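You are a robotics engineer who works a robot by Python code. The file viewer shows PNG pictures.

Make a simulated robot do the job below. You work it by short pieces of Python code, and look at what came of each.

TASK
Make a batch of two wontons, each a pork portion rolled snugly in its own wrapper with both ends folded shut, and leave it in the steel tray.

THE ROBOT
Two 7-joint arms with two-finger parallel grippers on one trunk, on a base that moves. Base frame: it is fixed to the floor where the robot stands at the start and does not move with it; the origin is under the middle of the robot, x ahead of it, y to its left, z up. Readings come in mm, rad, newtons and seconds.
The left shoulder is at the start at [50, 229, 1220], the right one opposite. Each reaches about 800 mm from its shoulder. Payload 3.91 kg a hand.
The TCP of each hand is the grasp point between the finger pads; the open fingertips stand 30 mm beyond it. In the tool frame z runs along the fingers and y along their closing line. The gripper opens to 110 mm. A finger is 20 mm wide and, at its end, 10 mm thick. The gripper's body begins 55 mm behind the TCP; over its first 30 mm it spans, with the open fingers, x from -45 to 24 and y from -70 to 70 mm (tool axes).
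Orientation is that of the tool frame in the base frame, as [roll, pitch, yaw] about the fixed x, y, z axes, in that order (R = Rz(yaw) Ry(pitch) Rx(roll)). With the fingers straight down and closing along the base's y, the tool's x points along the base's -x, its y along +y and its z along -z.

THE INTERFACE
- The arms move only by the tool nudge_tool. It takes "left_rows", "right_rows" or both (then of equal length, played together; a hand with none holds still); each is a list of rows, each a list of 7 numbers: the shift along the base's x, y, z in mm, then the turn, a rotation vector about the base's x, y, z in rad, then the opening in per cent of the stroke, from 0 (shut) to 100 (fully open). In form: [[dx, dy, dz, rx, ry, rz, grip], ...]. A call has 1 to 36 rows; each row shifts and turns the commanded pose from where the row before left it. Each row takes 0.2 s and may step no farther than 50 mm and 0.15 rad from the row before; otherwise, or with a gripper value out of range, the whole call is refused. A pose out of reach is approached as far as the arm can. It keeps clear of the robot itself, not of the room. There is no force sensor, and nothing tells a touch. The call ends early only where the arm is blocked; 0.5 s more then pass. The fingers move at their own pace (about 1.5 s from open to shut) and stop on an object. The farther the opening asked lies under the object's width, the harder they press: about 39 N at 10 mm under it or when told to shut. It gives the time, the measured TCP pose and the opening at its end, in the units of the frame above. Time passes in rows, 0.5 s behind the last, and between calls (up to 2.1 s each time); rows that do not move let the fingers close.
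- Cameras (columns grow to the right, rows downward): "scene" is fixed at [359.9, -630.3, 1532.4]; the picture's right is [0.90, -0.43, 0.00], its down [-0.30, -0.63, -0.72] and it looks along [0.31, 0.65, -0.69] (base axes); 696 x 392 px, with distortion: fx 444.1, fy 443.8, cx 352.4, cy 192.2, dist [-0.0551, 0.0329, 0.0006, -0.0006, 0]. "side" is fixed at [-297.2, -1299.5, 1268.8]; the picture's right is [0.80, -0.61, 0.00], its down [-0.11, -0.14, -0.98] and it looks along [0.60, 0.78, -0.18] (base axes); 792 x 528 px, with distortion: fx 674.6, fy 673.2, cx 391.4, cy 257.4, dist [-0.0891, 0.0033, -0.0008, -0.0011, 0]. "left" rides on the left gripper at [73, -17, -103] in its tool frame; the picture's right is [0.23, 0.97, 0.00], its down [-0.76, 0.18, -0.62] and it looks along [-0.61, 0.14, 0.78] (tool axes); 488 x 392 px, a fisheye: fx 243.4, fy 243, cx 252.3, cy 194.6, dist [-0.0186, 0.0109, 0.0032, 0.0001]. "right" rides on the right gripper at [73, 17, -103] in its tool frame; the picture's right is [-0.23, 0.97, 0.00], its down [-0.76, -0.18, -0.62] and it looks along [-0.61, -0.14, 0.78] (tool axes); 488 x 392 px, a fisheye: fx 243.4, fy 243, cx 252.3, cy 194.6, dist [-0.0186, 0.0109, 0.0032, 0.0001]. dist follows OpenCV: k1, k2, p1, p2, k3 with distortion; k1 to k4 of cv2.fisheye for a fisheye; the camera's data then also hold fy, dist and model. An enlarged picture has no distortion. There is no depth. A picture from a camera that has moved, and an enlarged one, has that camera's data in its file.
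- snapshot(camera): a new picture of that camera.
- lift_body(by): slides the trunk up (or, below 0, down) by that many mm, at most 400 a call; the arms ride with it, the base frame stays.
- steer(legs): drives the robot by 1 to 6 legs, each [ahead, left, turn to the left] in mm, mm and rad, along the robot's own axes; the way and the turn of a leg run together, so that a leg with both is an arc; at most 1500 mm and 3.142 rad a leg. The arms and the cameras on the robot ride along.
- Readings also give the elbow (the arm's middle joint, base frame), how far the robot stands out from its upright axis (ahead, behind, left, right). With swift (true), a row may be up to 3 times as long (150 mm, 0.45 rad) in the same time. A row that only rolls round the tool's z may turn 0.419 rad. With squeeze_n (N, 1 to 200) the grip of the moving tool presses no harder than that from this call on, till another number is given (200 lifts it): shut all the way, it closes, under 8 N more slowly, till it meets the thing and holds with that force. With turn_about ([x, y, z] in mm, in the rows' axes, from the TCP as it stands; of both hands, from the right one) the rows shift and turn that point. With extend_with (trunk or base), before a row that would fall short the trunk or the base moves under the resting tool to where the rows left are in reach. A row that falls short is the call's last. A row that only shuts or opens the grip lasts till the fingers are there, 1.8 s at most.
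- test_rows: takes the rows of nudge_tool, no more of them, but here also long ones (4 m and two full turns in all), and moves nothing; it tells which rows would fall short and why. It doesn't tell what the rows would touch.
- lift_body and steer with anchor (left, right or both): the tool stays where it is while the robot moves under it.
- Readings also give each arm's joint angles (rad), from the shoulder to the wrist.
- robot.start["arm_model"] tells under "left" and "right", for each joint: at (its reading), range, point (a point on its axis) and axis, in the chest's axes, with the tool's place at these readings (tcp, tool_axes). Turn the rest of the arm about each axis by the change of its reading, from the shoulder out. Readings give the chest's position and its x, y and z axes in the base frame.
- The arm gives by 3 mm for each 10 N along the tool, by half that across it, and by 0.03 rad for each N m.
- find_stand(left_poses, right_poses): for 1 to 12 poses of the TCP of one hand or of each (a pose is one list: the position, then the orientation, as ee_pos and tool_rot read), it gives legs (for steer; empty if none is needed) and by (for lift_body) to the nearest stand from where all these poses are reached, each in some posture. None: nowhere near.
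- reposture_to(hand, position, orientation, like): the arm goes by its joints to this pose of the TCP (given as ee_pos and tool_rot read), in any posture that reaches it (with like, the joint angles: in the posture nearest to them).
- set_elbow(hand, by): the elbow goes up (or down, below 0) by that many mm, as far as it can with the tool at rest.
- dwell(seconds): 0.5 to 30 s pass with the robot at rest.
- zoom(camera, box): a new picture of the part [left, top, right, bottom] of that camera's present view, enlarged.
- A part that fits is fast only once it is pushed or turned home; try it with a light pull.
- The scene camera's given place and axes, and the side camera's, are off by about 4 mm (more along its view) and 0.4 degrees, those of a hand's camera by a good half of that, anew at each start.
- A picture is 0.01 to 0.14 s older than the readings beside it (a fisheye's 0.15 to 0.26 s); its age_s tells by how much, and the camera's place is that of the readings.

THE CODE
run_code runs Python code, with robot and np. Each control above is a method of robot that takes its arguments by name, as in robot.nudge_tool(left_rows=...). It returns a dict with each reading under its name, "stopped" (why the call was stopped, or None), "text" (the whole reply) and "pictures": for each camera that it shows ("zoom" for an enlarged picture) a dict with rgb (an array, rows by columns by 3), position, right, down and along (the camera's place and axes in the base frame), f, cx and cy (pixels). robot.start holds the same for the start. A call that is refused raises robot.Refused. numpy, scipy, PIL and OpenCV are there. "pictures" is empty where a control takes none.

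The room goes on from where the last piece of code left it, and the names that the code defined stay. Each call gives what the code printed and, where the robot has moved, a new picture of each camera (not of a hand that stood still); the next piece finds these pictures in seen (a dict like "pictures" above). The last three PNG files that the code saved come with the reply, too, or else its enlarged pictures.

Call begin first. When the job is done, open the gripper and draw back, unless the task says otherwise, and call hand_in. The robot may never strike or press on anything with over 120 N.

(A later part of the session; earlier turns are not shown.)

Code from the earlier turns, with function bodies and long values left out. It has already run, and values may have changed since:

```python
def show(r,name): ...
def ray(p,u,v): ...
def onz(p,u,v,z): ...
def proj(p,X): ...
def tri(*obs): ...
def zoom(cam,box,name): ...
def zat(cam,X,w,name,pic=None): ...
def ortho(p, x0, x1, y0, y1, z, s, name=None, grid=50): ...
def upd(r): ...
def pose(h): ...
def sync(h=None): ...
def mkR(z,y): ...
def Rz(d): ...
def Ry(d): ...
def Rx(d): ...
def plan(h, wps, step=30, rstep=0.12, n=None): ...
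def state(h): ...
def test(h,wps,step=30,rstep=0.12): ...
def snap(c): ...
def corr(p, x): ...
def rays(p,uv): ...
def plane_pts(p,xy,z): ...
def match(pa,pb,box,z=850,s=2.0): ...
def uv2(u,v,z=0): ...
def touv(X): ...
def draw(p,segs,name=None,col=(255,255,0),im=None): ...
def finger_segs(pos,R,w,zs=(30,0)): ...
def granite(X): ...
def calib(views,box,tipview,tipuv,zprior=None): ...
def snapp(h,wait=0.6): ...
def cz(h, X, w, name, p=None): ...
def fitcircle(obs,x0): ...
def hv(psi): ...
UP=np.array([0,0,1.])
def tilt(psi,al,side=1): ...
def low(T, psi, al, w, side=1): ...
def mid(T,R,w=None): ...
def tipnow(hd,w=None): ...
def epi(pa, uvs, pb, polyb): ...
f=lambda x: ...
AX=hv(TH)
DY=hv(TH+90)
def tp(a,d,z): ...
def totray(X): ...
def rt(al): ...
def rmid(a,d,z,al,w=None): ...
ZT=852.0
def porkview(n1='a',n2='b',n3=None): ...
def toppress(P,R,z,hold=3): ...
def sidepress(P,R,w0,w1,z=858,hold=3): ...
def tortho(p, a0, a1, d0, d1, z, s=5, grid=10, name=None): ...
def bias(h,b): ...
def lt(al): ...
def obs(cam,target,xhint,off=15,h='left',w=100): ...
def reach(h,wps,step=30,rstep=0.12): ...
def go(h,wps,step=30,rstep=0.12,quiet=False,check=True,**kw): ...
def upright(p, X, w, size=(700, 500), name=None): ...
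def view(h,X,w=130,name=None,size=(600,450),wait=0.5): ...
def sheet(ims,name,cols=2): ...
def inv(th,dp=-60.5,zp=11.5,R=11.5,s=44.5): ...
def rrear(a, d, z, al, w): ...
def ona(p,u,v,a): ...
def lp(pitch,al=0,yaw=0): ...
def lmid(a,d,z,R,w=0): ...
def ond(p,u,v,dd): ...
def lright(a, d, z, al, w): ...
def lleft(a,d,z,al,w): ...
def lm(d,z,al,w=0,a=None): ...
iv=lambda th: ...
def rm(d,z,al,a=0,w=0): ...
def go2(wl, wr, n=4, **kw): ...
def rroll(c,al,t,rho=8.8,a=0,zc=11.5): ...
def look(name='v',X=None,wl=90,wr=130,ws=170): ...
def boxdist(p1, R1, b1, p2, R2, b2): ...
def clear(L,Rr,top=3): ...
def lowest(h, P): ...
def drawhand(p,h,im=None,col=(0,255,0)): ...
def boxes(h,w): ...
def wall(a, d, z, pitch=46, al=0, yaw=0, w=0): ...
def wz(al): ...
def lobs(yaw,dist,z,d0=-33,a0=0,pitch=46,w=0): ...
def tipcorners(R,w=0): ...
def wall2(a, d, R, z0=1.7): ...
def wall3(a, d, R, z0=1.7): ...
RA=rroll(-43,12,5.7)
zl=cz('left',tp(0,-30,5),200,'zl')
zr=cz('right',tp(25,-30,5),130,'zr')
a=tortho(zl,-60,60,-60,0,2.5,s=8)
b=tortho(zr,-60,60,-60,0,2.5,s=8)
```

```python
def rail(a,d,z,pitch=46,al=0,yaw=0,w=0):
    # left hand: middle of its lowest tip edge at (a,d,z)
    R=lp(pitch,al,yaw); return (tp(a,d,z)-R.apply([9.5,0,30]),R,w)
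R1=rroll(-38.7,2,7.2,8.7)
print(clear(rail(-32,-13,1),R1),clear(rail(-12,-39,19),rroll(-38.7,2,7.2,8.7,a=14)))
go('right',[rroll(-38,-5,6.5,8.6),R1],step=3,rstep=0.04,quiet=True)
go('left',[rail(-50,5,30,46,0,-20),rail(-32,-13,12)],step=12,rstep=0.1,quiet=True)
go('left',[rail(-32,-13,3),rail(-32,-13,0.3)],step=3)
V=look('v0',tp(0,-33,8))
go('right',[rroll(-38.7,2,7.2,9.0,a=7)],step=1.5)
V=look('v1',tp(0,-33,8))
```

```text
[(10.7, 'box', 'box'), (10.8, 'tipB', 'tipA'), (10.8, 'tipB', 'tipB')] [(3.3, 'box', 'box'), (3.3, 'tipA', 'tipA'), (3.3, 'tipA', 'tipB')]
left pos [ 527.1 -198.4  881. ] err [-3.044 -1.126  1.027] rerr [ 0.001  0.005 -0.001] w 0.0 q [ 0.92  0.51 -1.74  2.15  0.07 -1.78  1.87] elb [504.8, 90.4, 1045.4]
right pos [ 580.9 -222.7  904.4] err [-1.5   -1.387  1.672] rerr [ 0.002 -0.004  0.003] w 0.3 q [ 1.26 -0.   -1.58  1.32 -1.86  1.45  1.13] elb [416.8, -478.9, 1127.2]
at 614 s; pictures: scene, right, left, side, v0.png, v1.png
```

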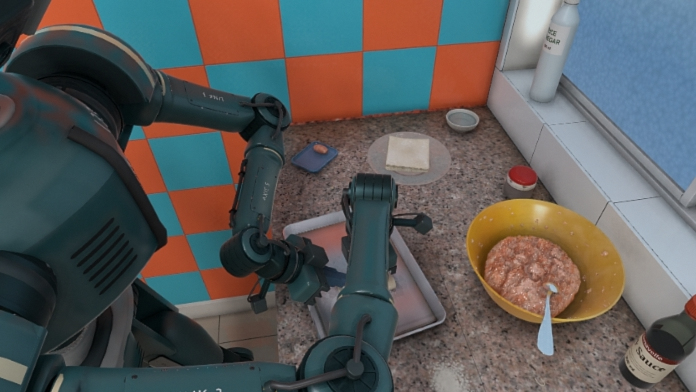

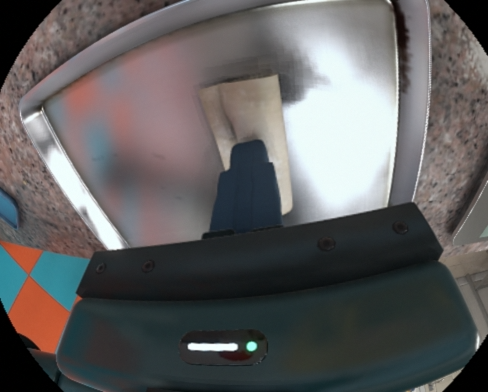

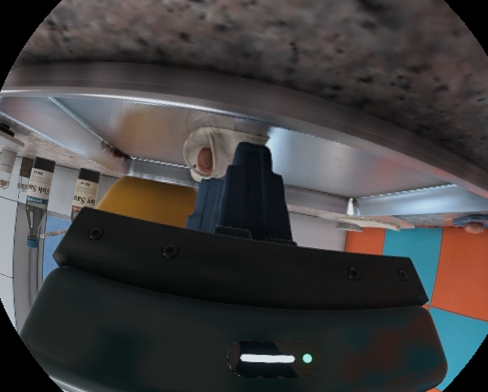

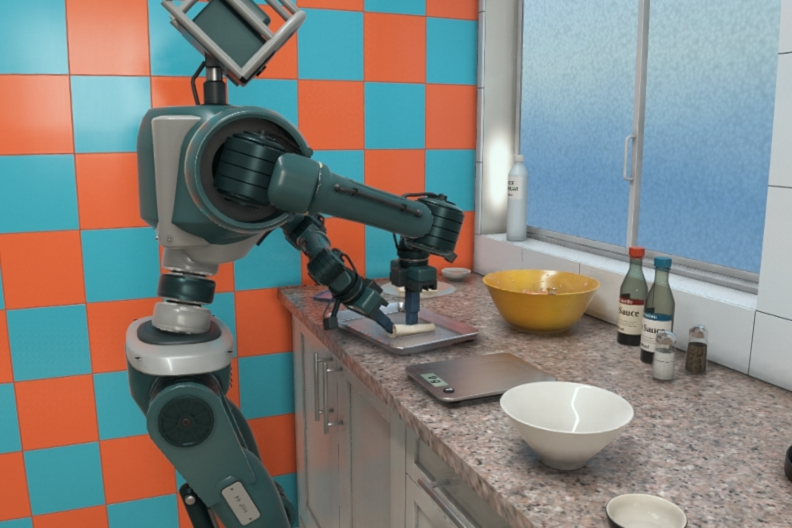

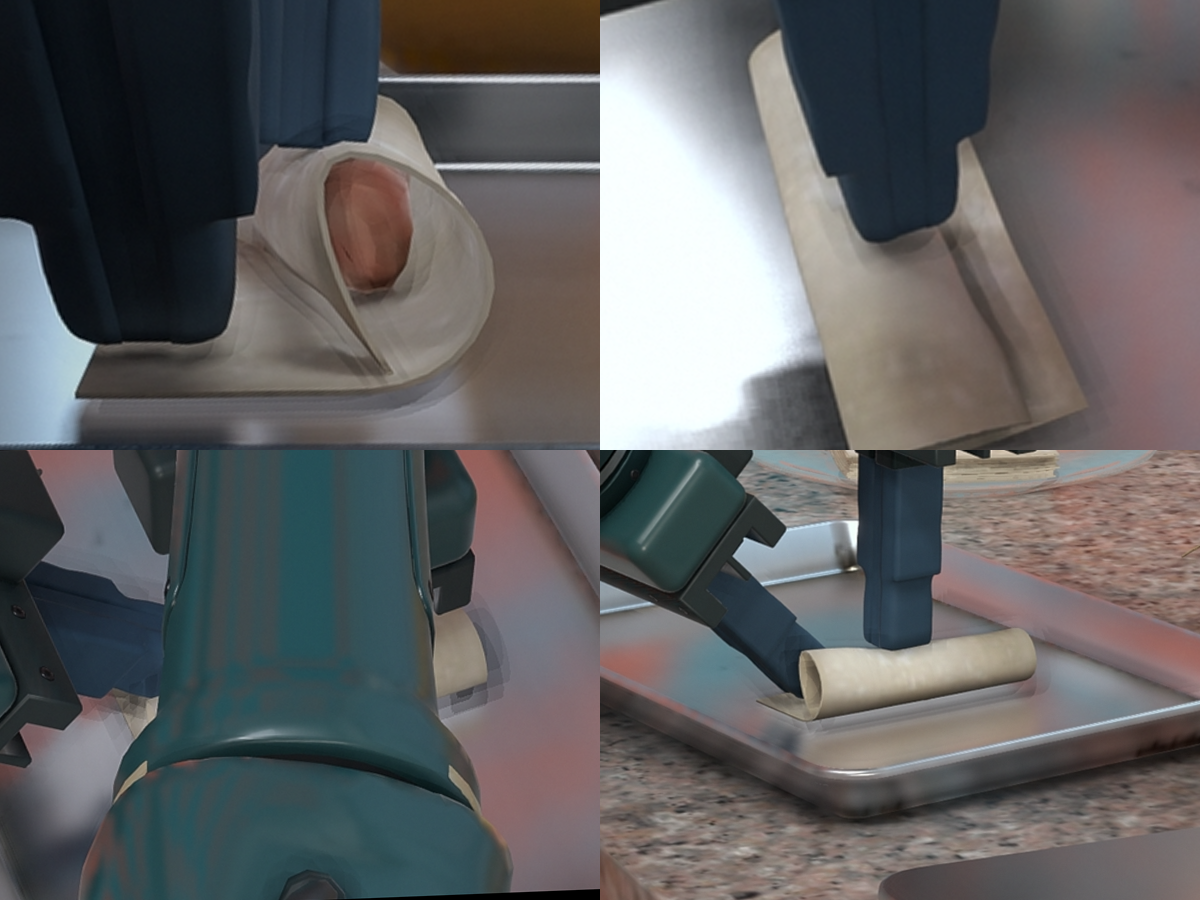

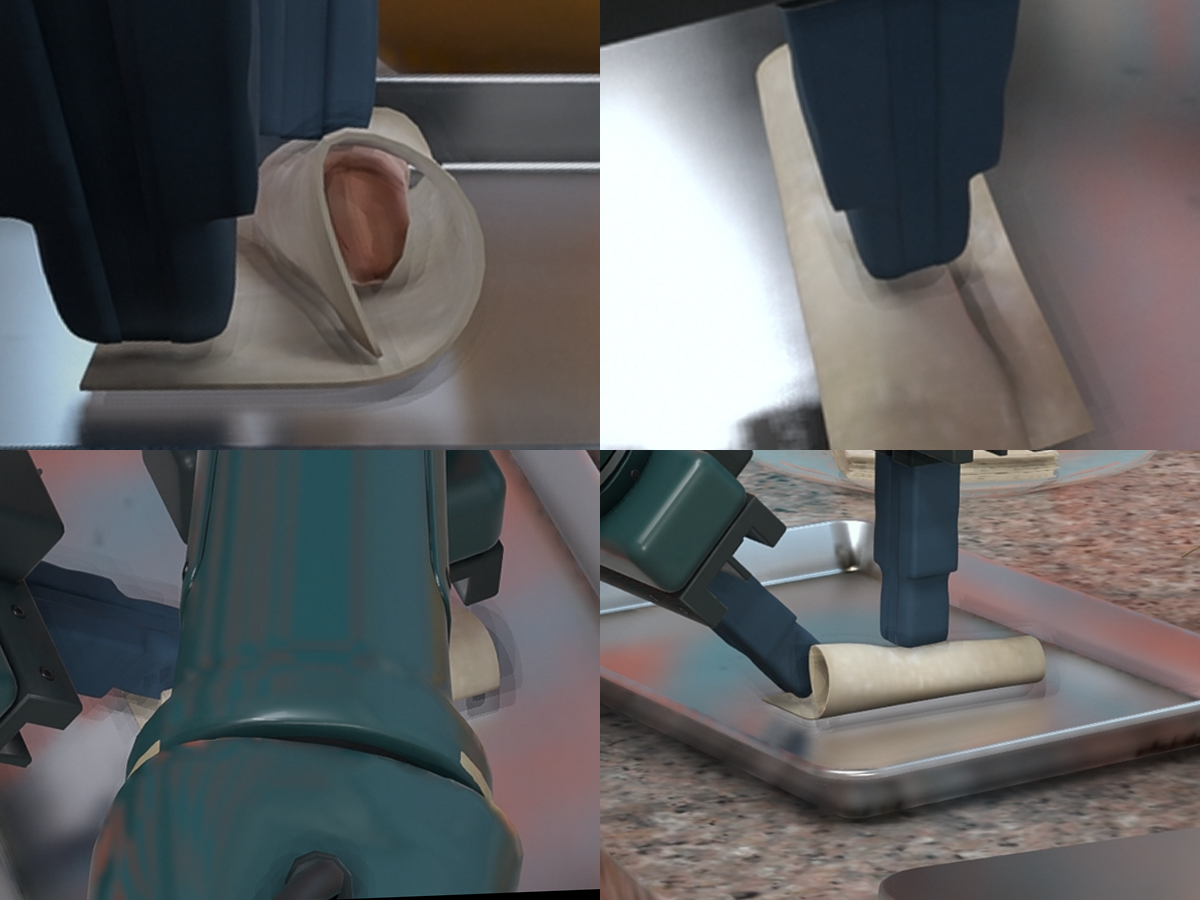

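```python
go('left',[rail(-32,-13,-1.6)],step=1)
go('right',[rroll(-38.7,2,7.2,10.3,a=7),rroll(-38.7,2,7.2,10.3,a=13)],step=1.5)
V=look('v0',tp(0,-33,8))
zr=cz('right',tp(25,-30,5),130,'zr'); tortho(zr,-10,70,-70,0,1,s=8,name='o1')
```

```text
left pos [ 527.1 -198.4  880.5] err [-3.044 -1.126  2.427] rerr [0.004 0.005 0.004] w 0.0 q [ 0.92  0.51 -1.74  2.15  0.06 -1.78  1.87] elb [504.8, 90.4, 1045.4]
right pos [ 587.5 -222.8  905.1] err [-0.878 -0.971  1.073] rerr [ 0.002 -0.004  0.001] w 0.3 q [ 1.26 -0.01 -1.58  1.29 -1.86  1.45  1.11] elb [418.5, -478.3, 1125.1]
at 617 s; pictures: scene, right, side, v0.png, zr.png, o1.png
```

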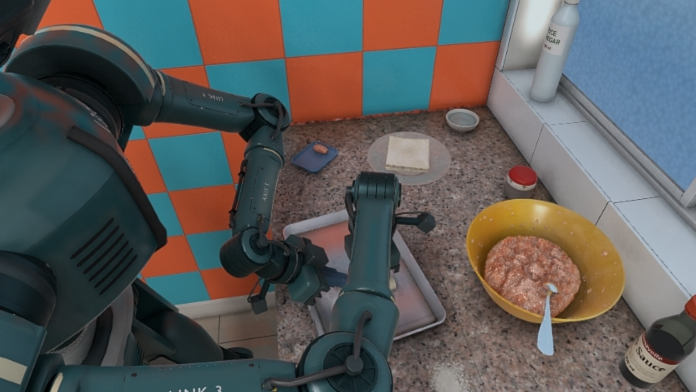

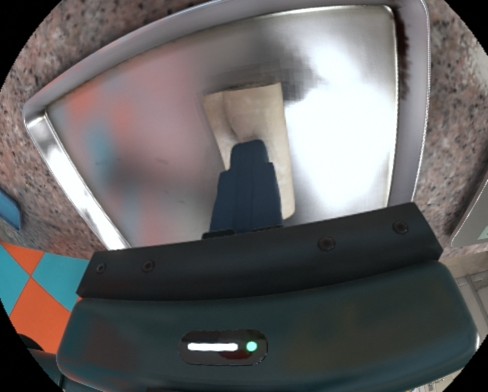

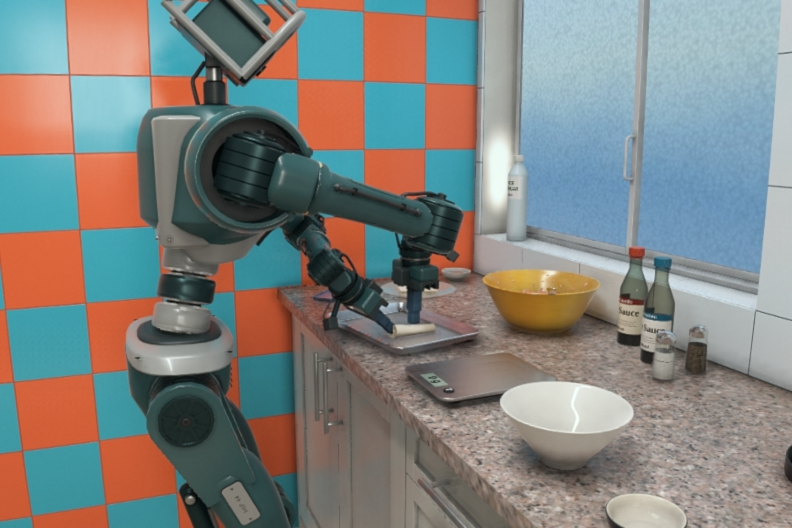

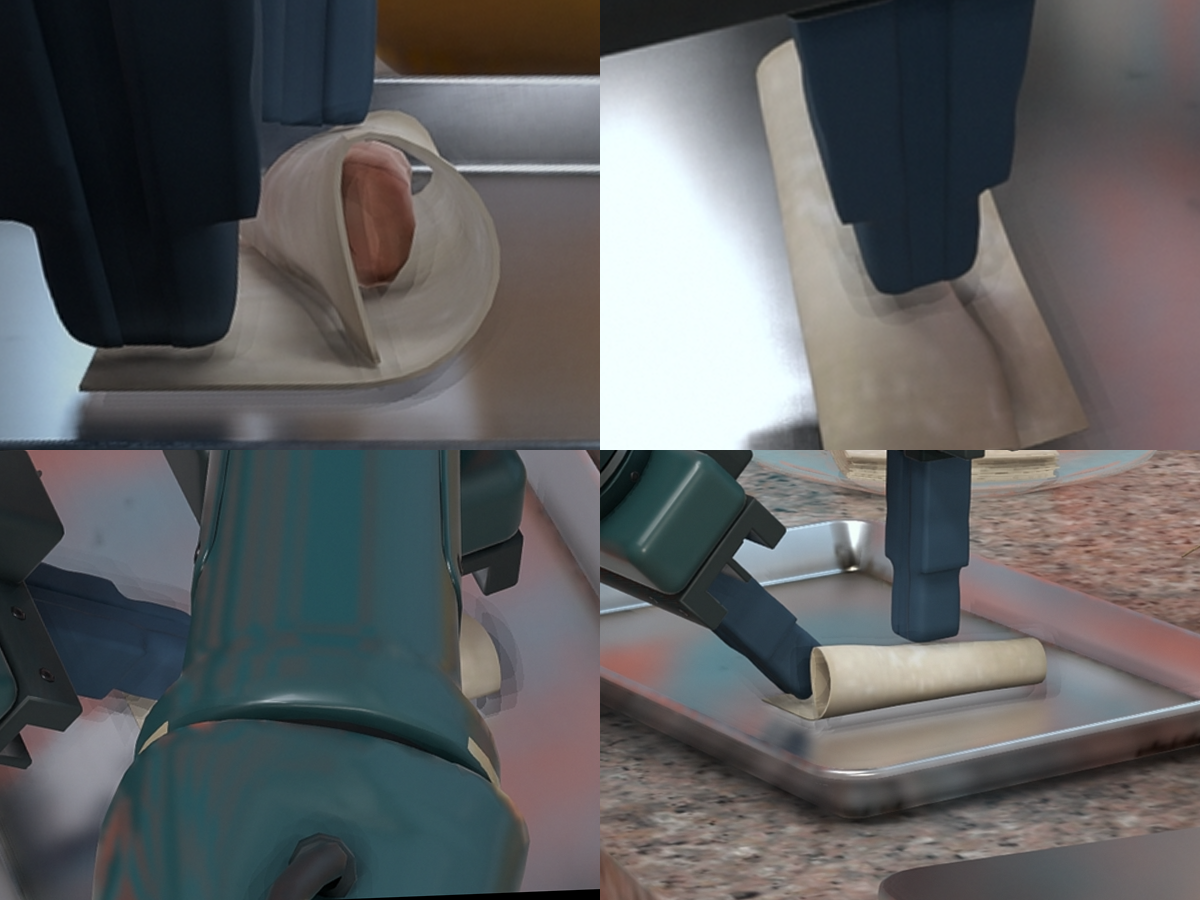

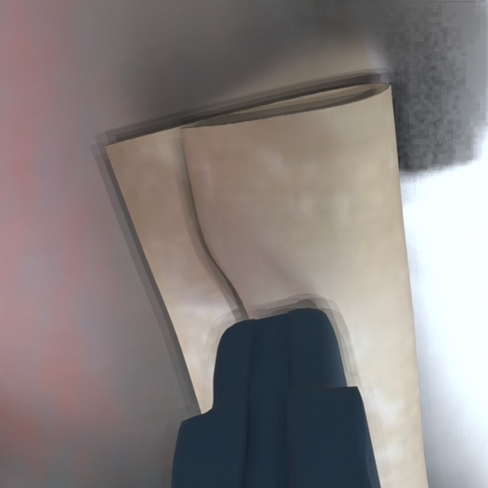

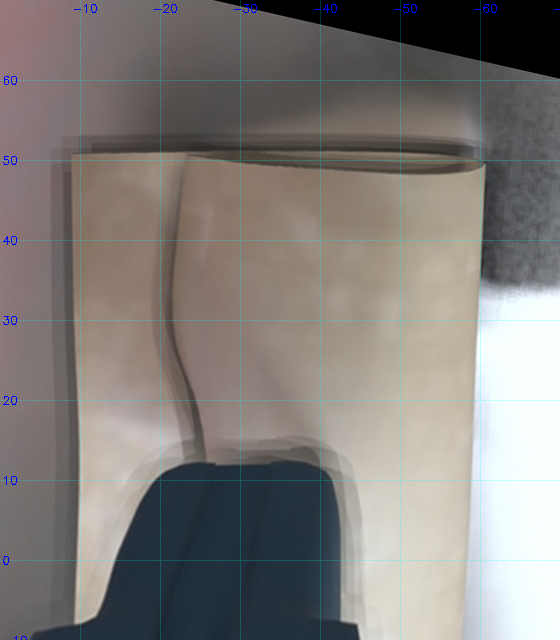

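```python
print(clear(rail(-11,-43,18.5),rroll(-38.7,2,7.2,10.3,a=13)))
go('left',[rail(-32,-12,10),rail(-30,-14,32),rail(-20,-43,32),rail(-11,-43,26)],step=8,quiet=True)
go('left',[rail(-11,-43,18.6)],step=1.5)
V=look('v0',tp(0,-38,8))
go('right',[rroll(-38.7,2,7.2,16,a=15)],step=1.5)
V=look('v1',tp(0,-38,8))
```

```text
[(1.3, 'box', 'box'), (1.3, 'tipA', 'tipA'), (1.3, 'tipA', 'tipB')]
left pos [ 545.7 -230.2  899.4] err [-3.025 -1.371  1.127] rerr [ 0.002  0.005 -0.001] w 0.0 q [ 0.97  0.42 -1.68  2.08  0.16 -1.79  1.83] elb [516.5, 60.7, 1055.7]
right pos [ 590.  -224.4  910.7] err [-0.356 -2.215  0.977] rerr [ 0.002 -0.004  0.001] w 0.3 q [ 1.27 -0.01 -1.57  1.29 -1.85  1.46  1.11] elb [419.4, -477.6, 1127.9]
at 624 s; pictures: scene, right, left, side, v0.png, v1.png
```

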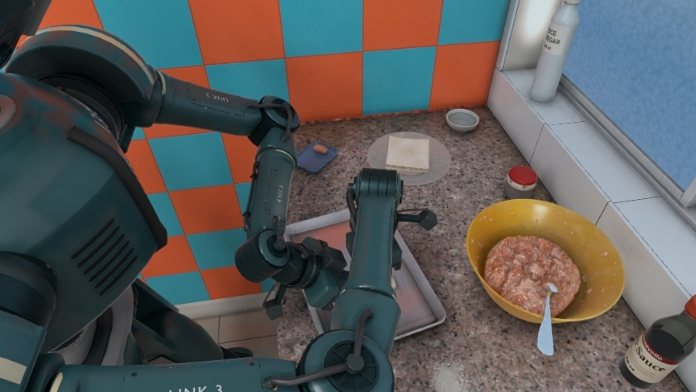

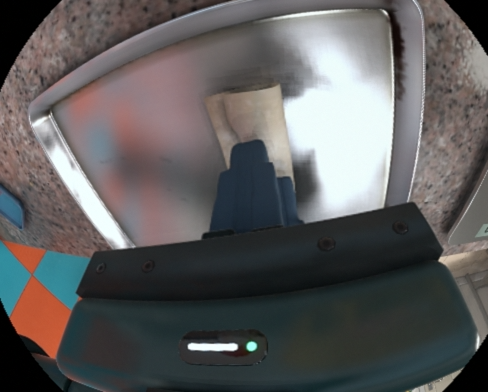

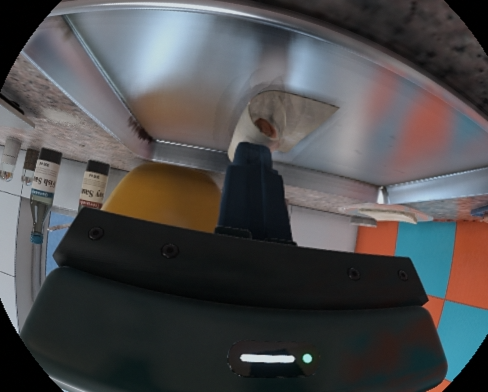

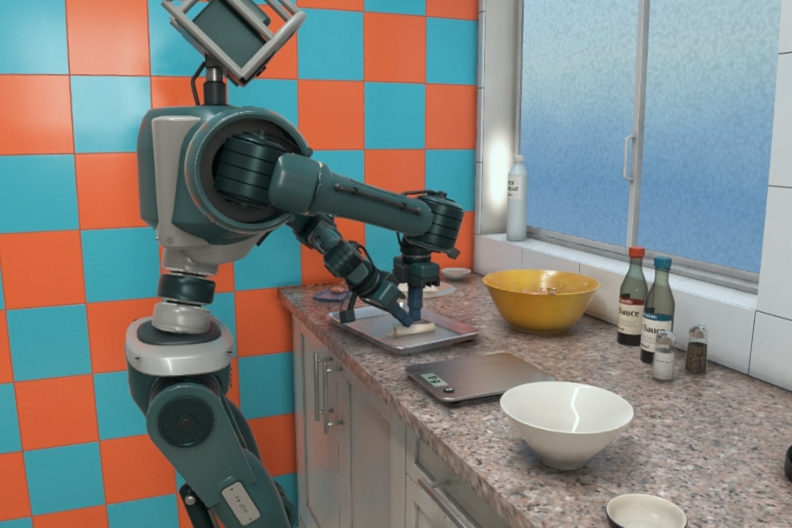

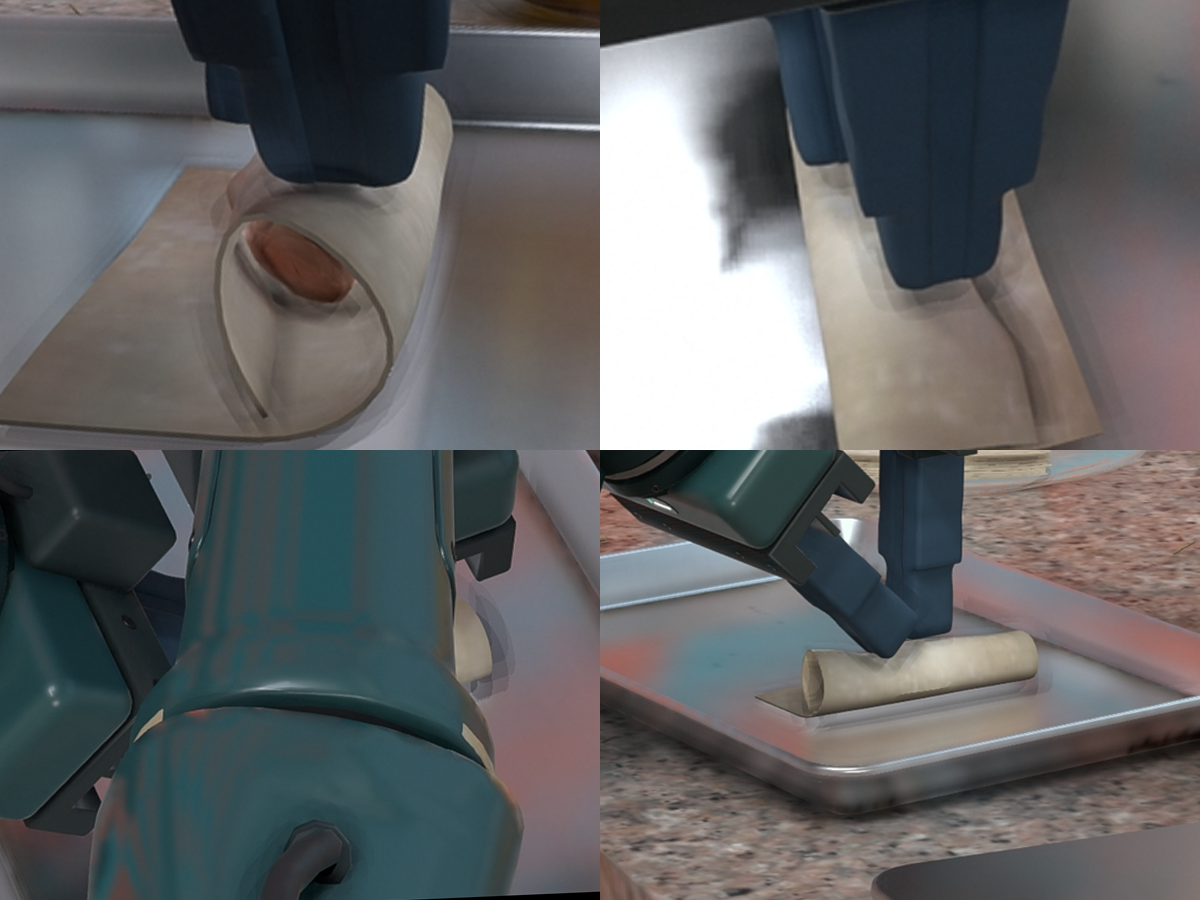

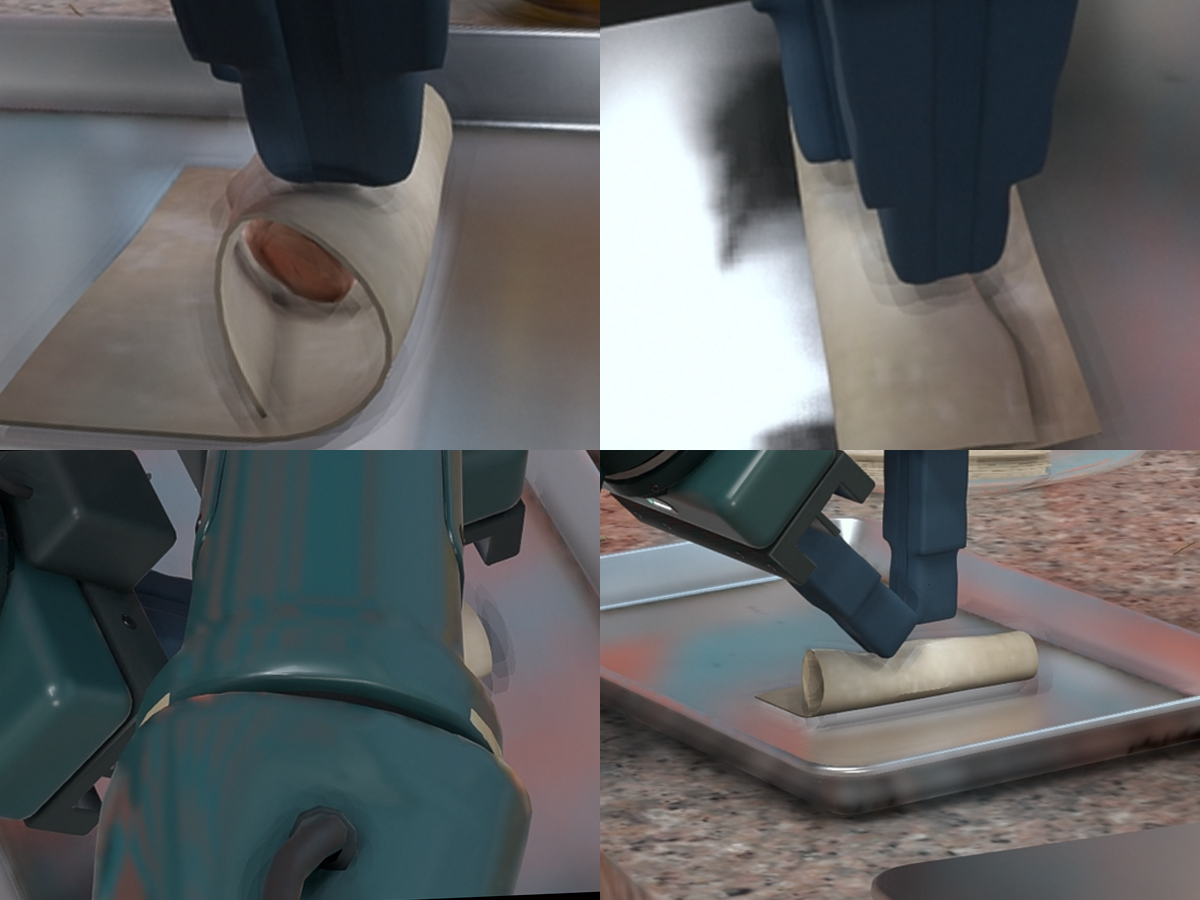

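```python
Lh=rail(-11,-43,18.6)
for P in [rm(-7,2.4,0,a=33),rm(-25,2.4,0,a=33),rm(-18,2.4,0,a=22)]: print(clear(Lh,P))
go('right',[rm(-20,32,0,a=30),rm(-6,30,0,a=34),rm(-6,2.6,0,a=34)],step=8)
V=look('v0',tp(10,-33,8))
go('right',[rm(-17,2.2,0,a=34)],step=2)
V=look('v1',tp(10,-33,8))
```

```text
[(19.8, 'tipA', 'fA'), (21.0, 'tipB', 'fA'), (21.3, 'box', 'box')]
[(19.8, 'tipA', 'fA'), (19.8, 'tipA', 'fB'), (19.8, 'tipB', 'fA')]
[(8.8, 'tipA', 'fA'), (10.0, 'tipB', 'fA'), (10.3, 'box', 'box')]
right pos [ 611.  -197.7  884.7] err [-0.424 -1.051  0.1  ] rerr [-0.002 -0.005  0.003] w 0.3 q [ 1.25 -0.17 -1.61  1.04 -1.86  1.43  1.03] elb [424.4, -431.2, 1124.3]
right pos [ 610.4 -207.9  884.3] err [-0.161 -0.285  0.1  ] rerr [-0.002 -0.005  0.002] w 0.3 q [ 1.25 -0.13 -1.61  1.08 -1.86  1.43  1.03] elb [421.2, -440.7, 1123.1]
at 628 s; pictures: scene, right, side, v0.png, v1.png
```

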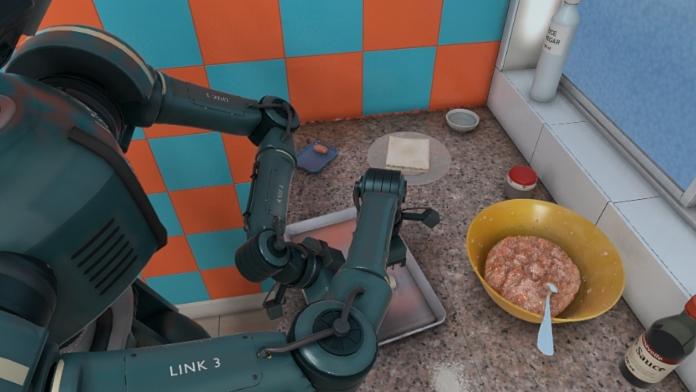

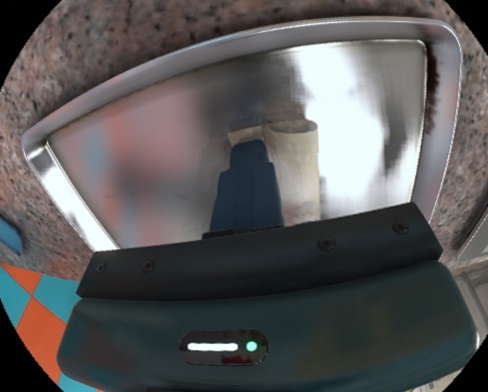

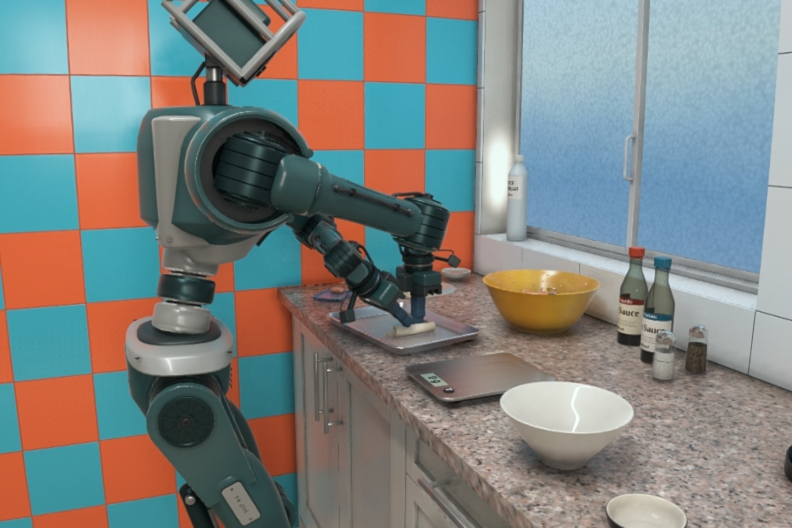

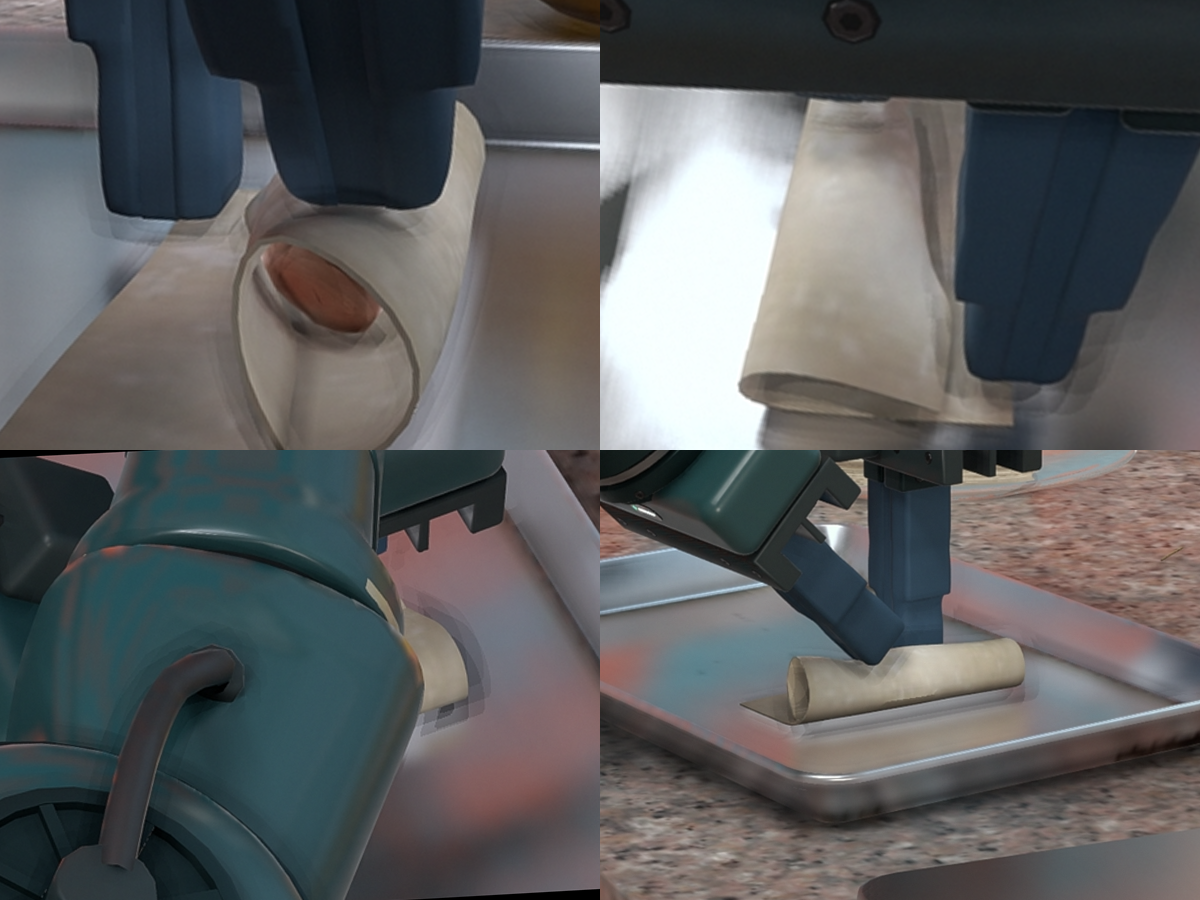

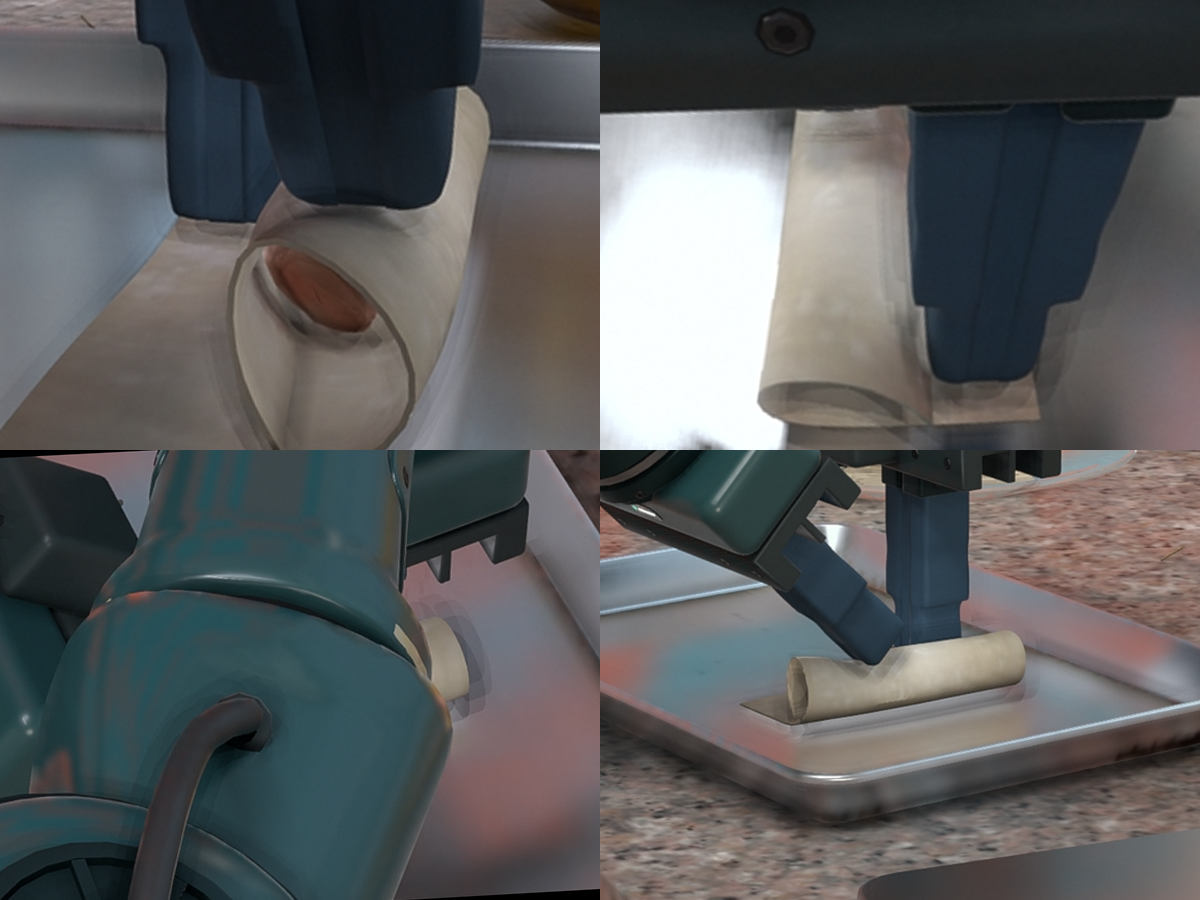

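```python
go('right',[rm(-17,2.2,0,a=37),rm(-25,2.0,0,a=37)],step=2,quiet=True)
V=look('v0',tp(10,-33,8))
go2([rail(-11,-35,18.6)],[rm(-24,2.0,0,a=37)],n=6)
V=look('v1',tp(10,-33,8))
```

```text
L [ -7.286 -37.217  26.856] R [ 36.463 -24.273   1.9  ]
at 633 s; pictures: scene, right, left, side, v0.png, v1.png
```

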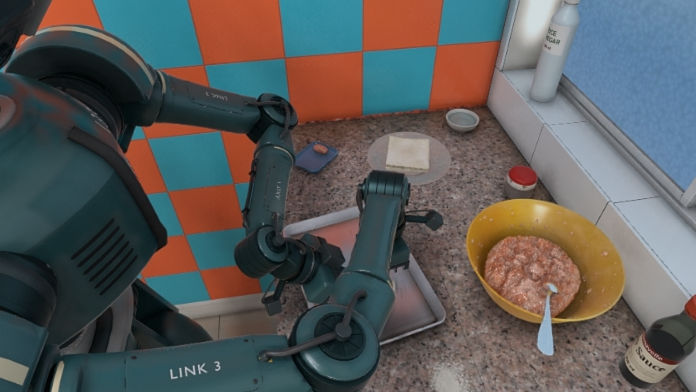

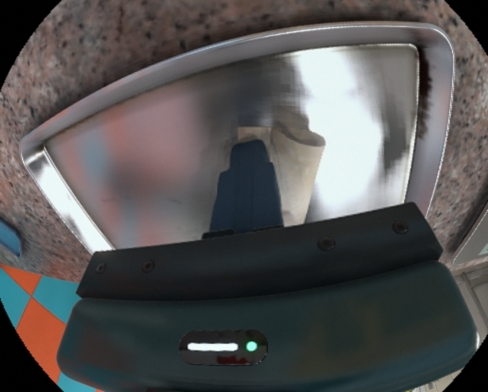

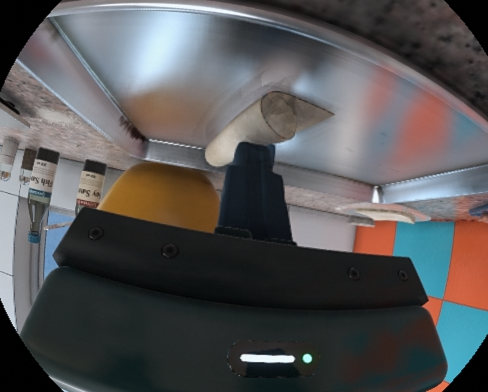

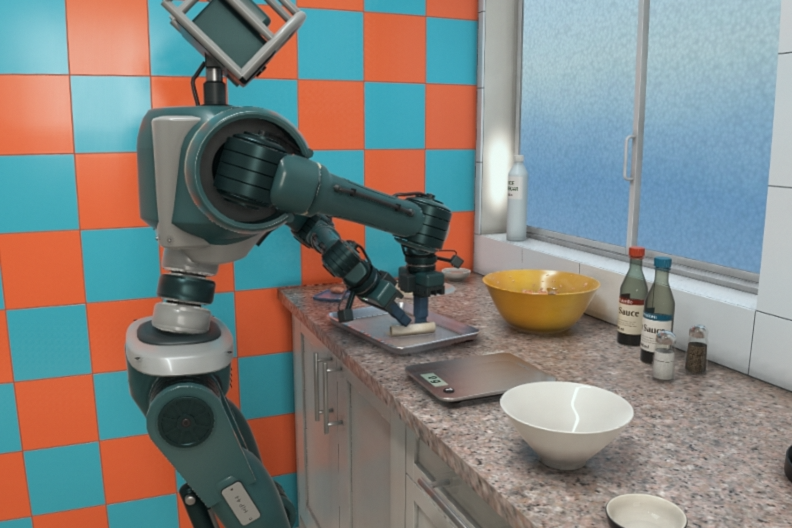

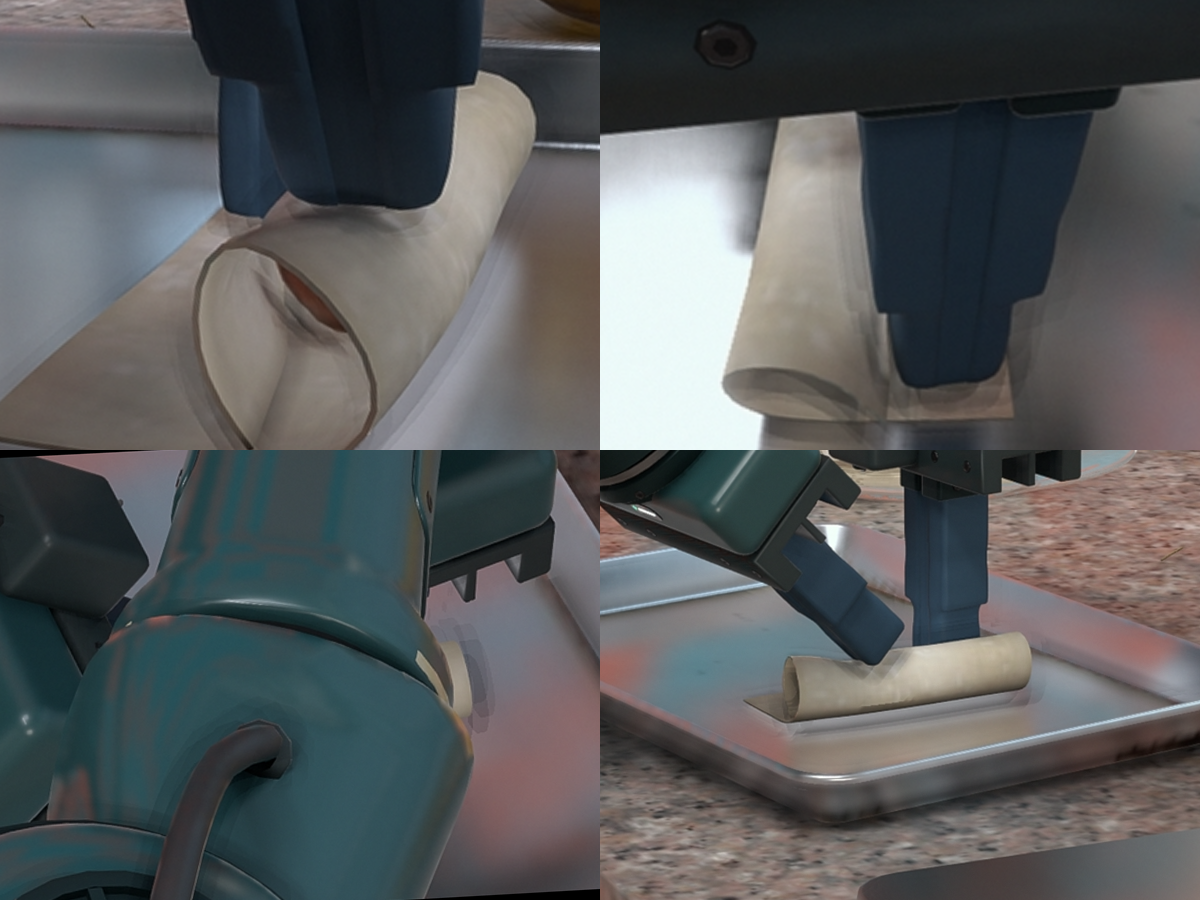

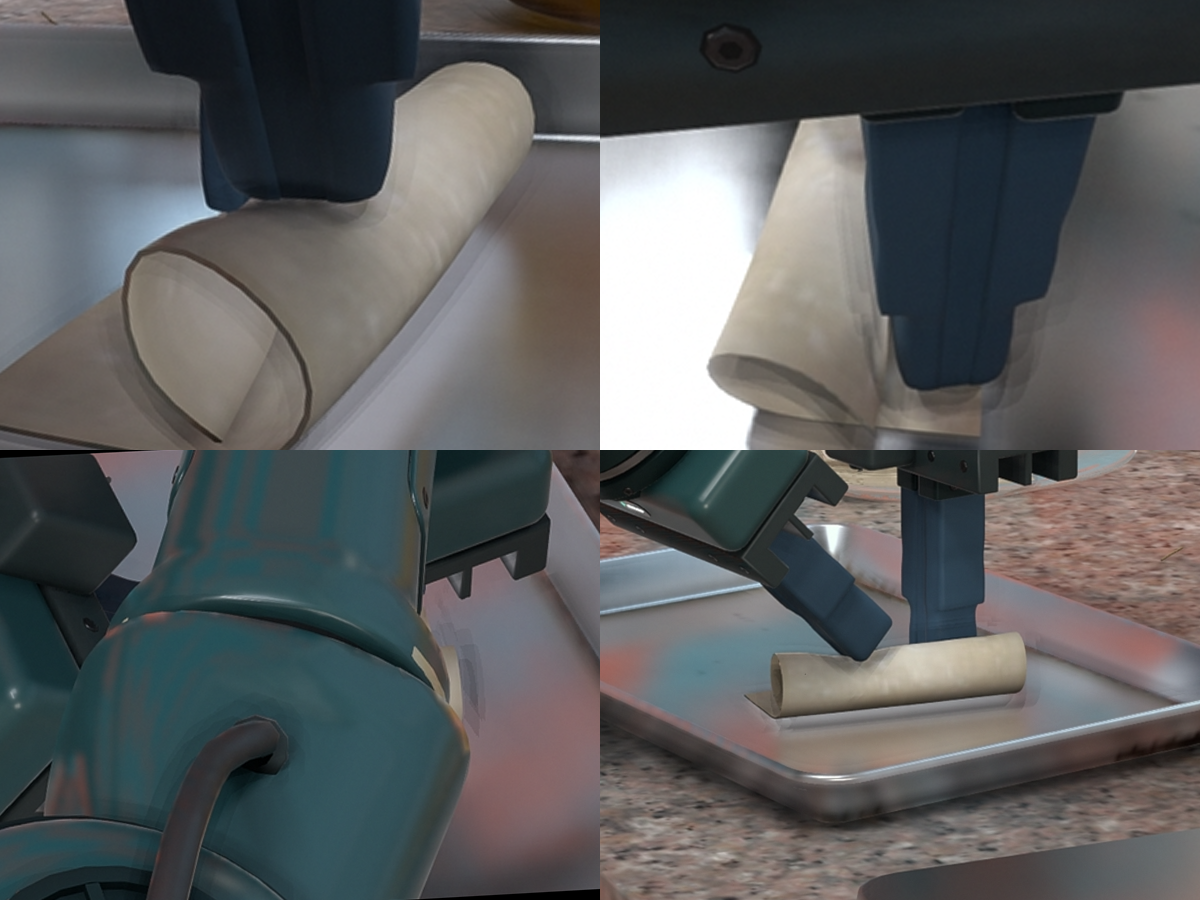

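```python
go('right',[rm(-16,3,0,a=37),rm(-12,40,0,a=40)],step=5,quiet=True)
go('right',[rmid(45,-35,45,-10,60)],step=10)
V=look('v0',tp(5,-33,8),wl=120)
zr=cz('right',tp(25,-35,5),150,'zr'); tortho(zr,-10,70,-80,10,1,s=8,name='o1'); print(totray(zr['position']))
```

```text
right pos [ 621.6 -223.   927.1] err [ 1.076 -1.771  0.556] rerr [ 0.003 -0.01   0.001] w 52.3 q [ 1.35 -0.2  -1.63  1.01 -1.84  1.59  1.03] elb [431.8, -421.4, 1155.1]
[115.372 -32.371 178.496]
at 637 s; pictures: scene, right, side, v0.png, zr.png, o1.png
```

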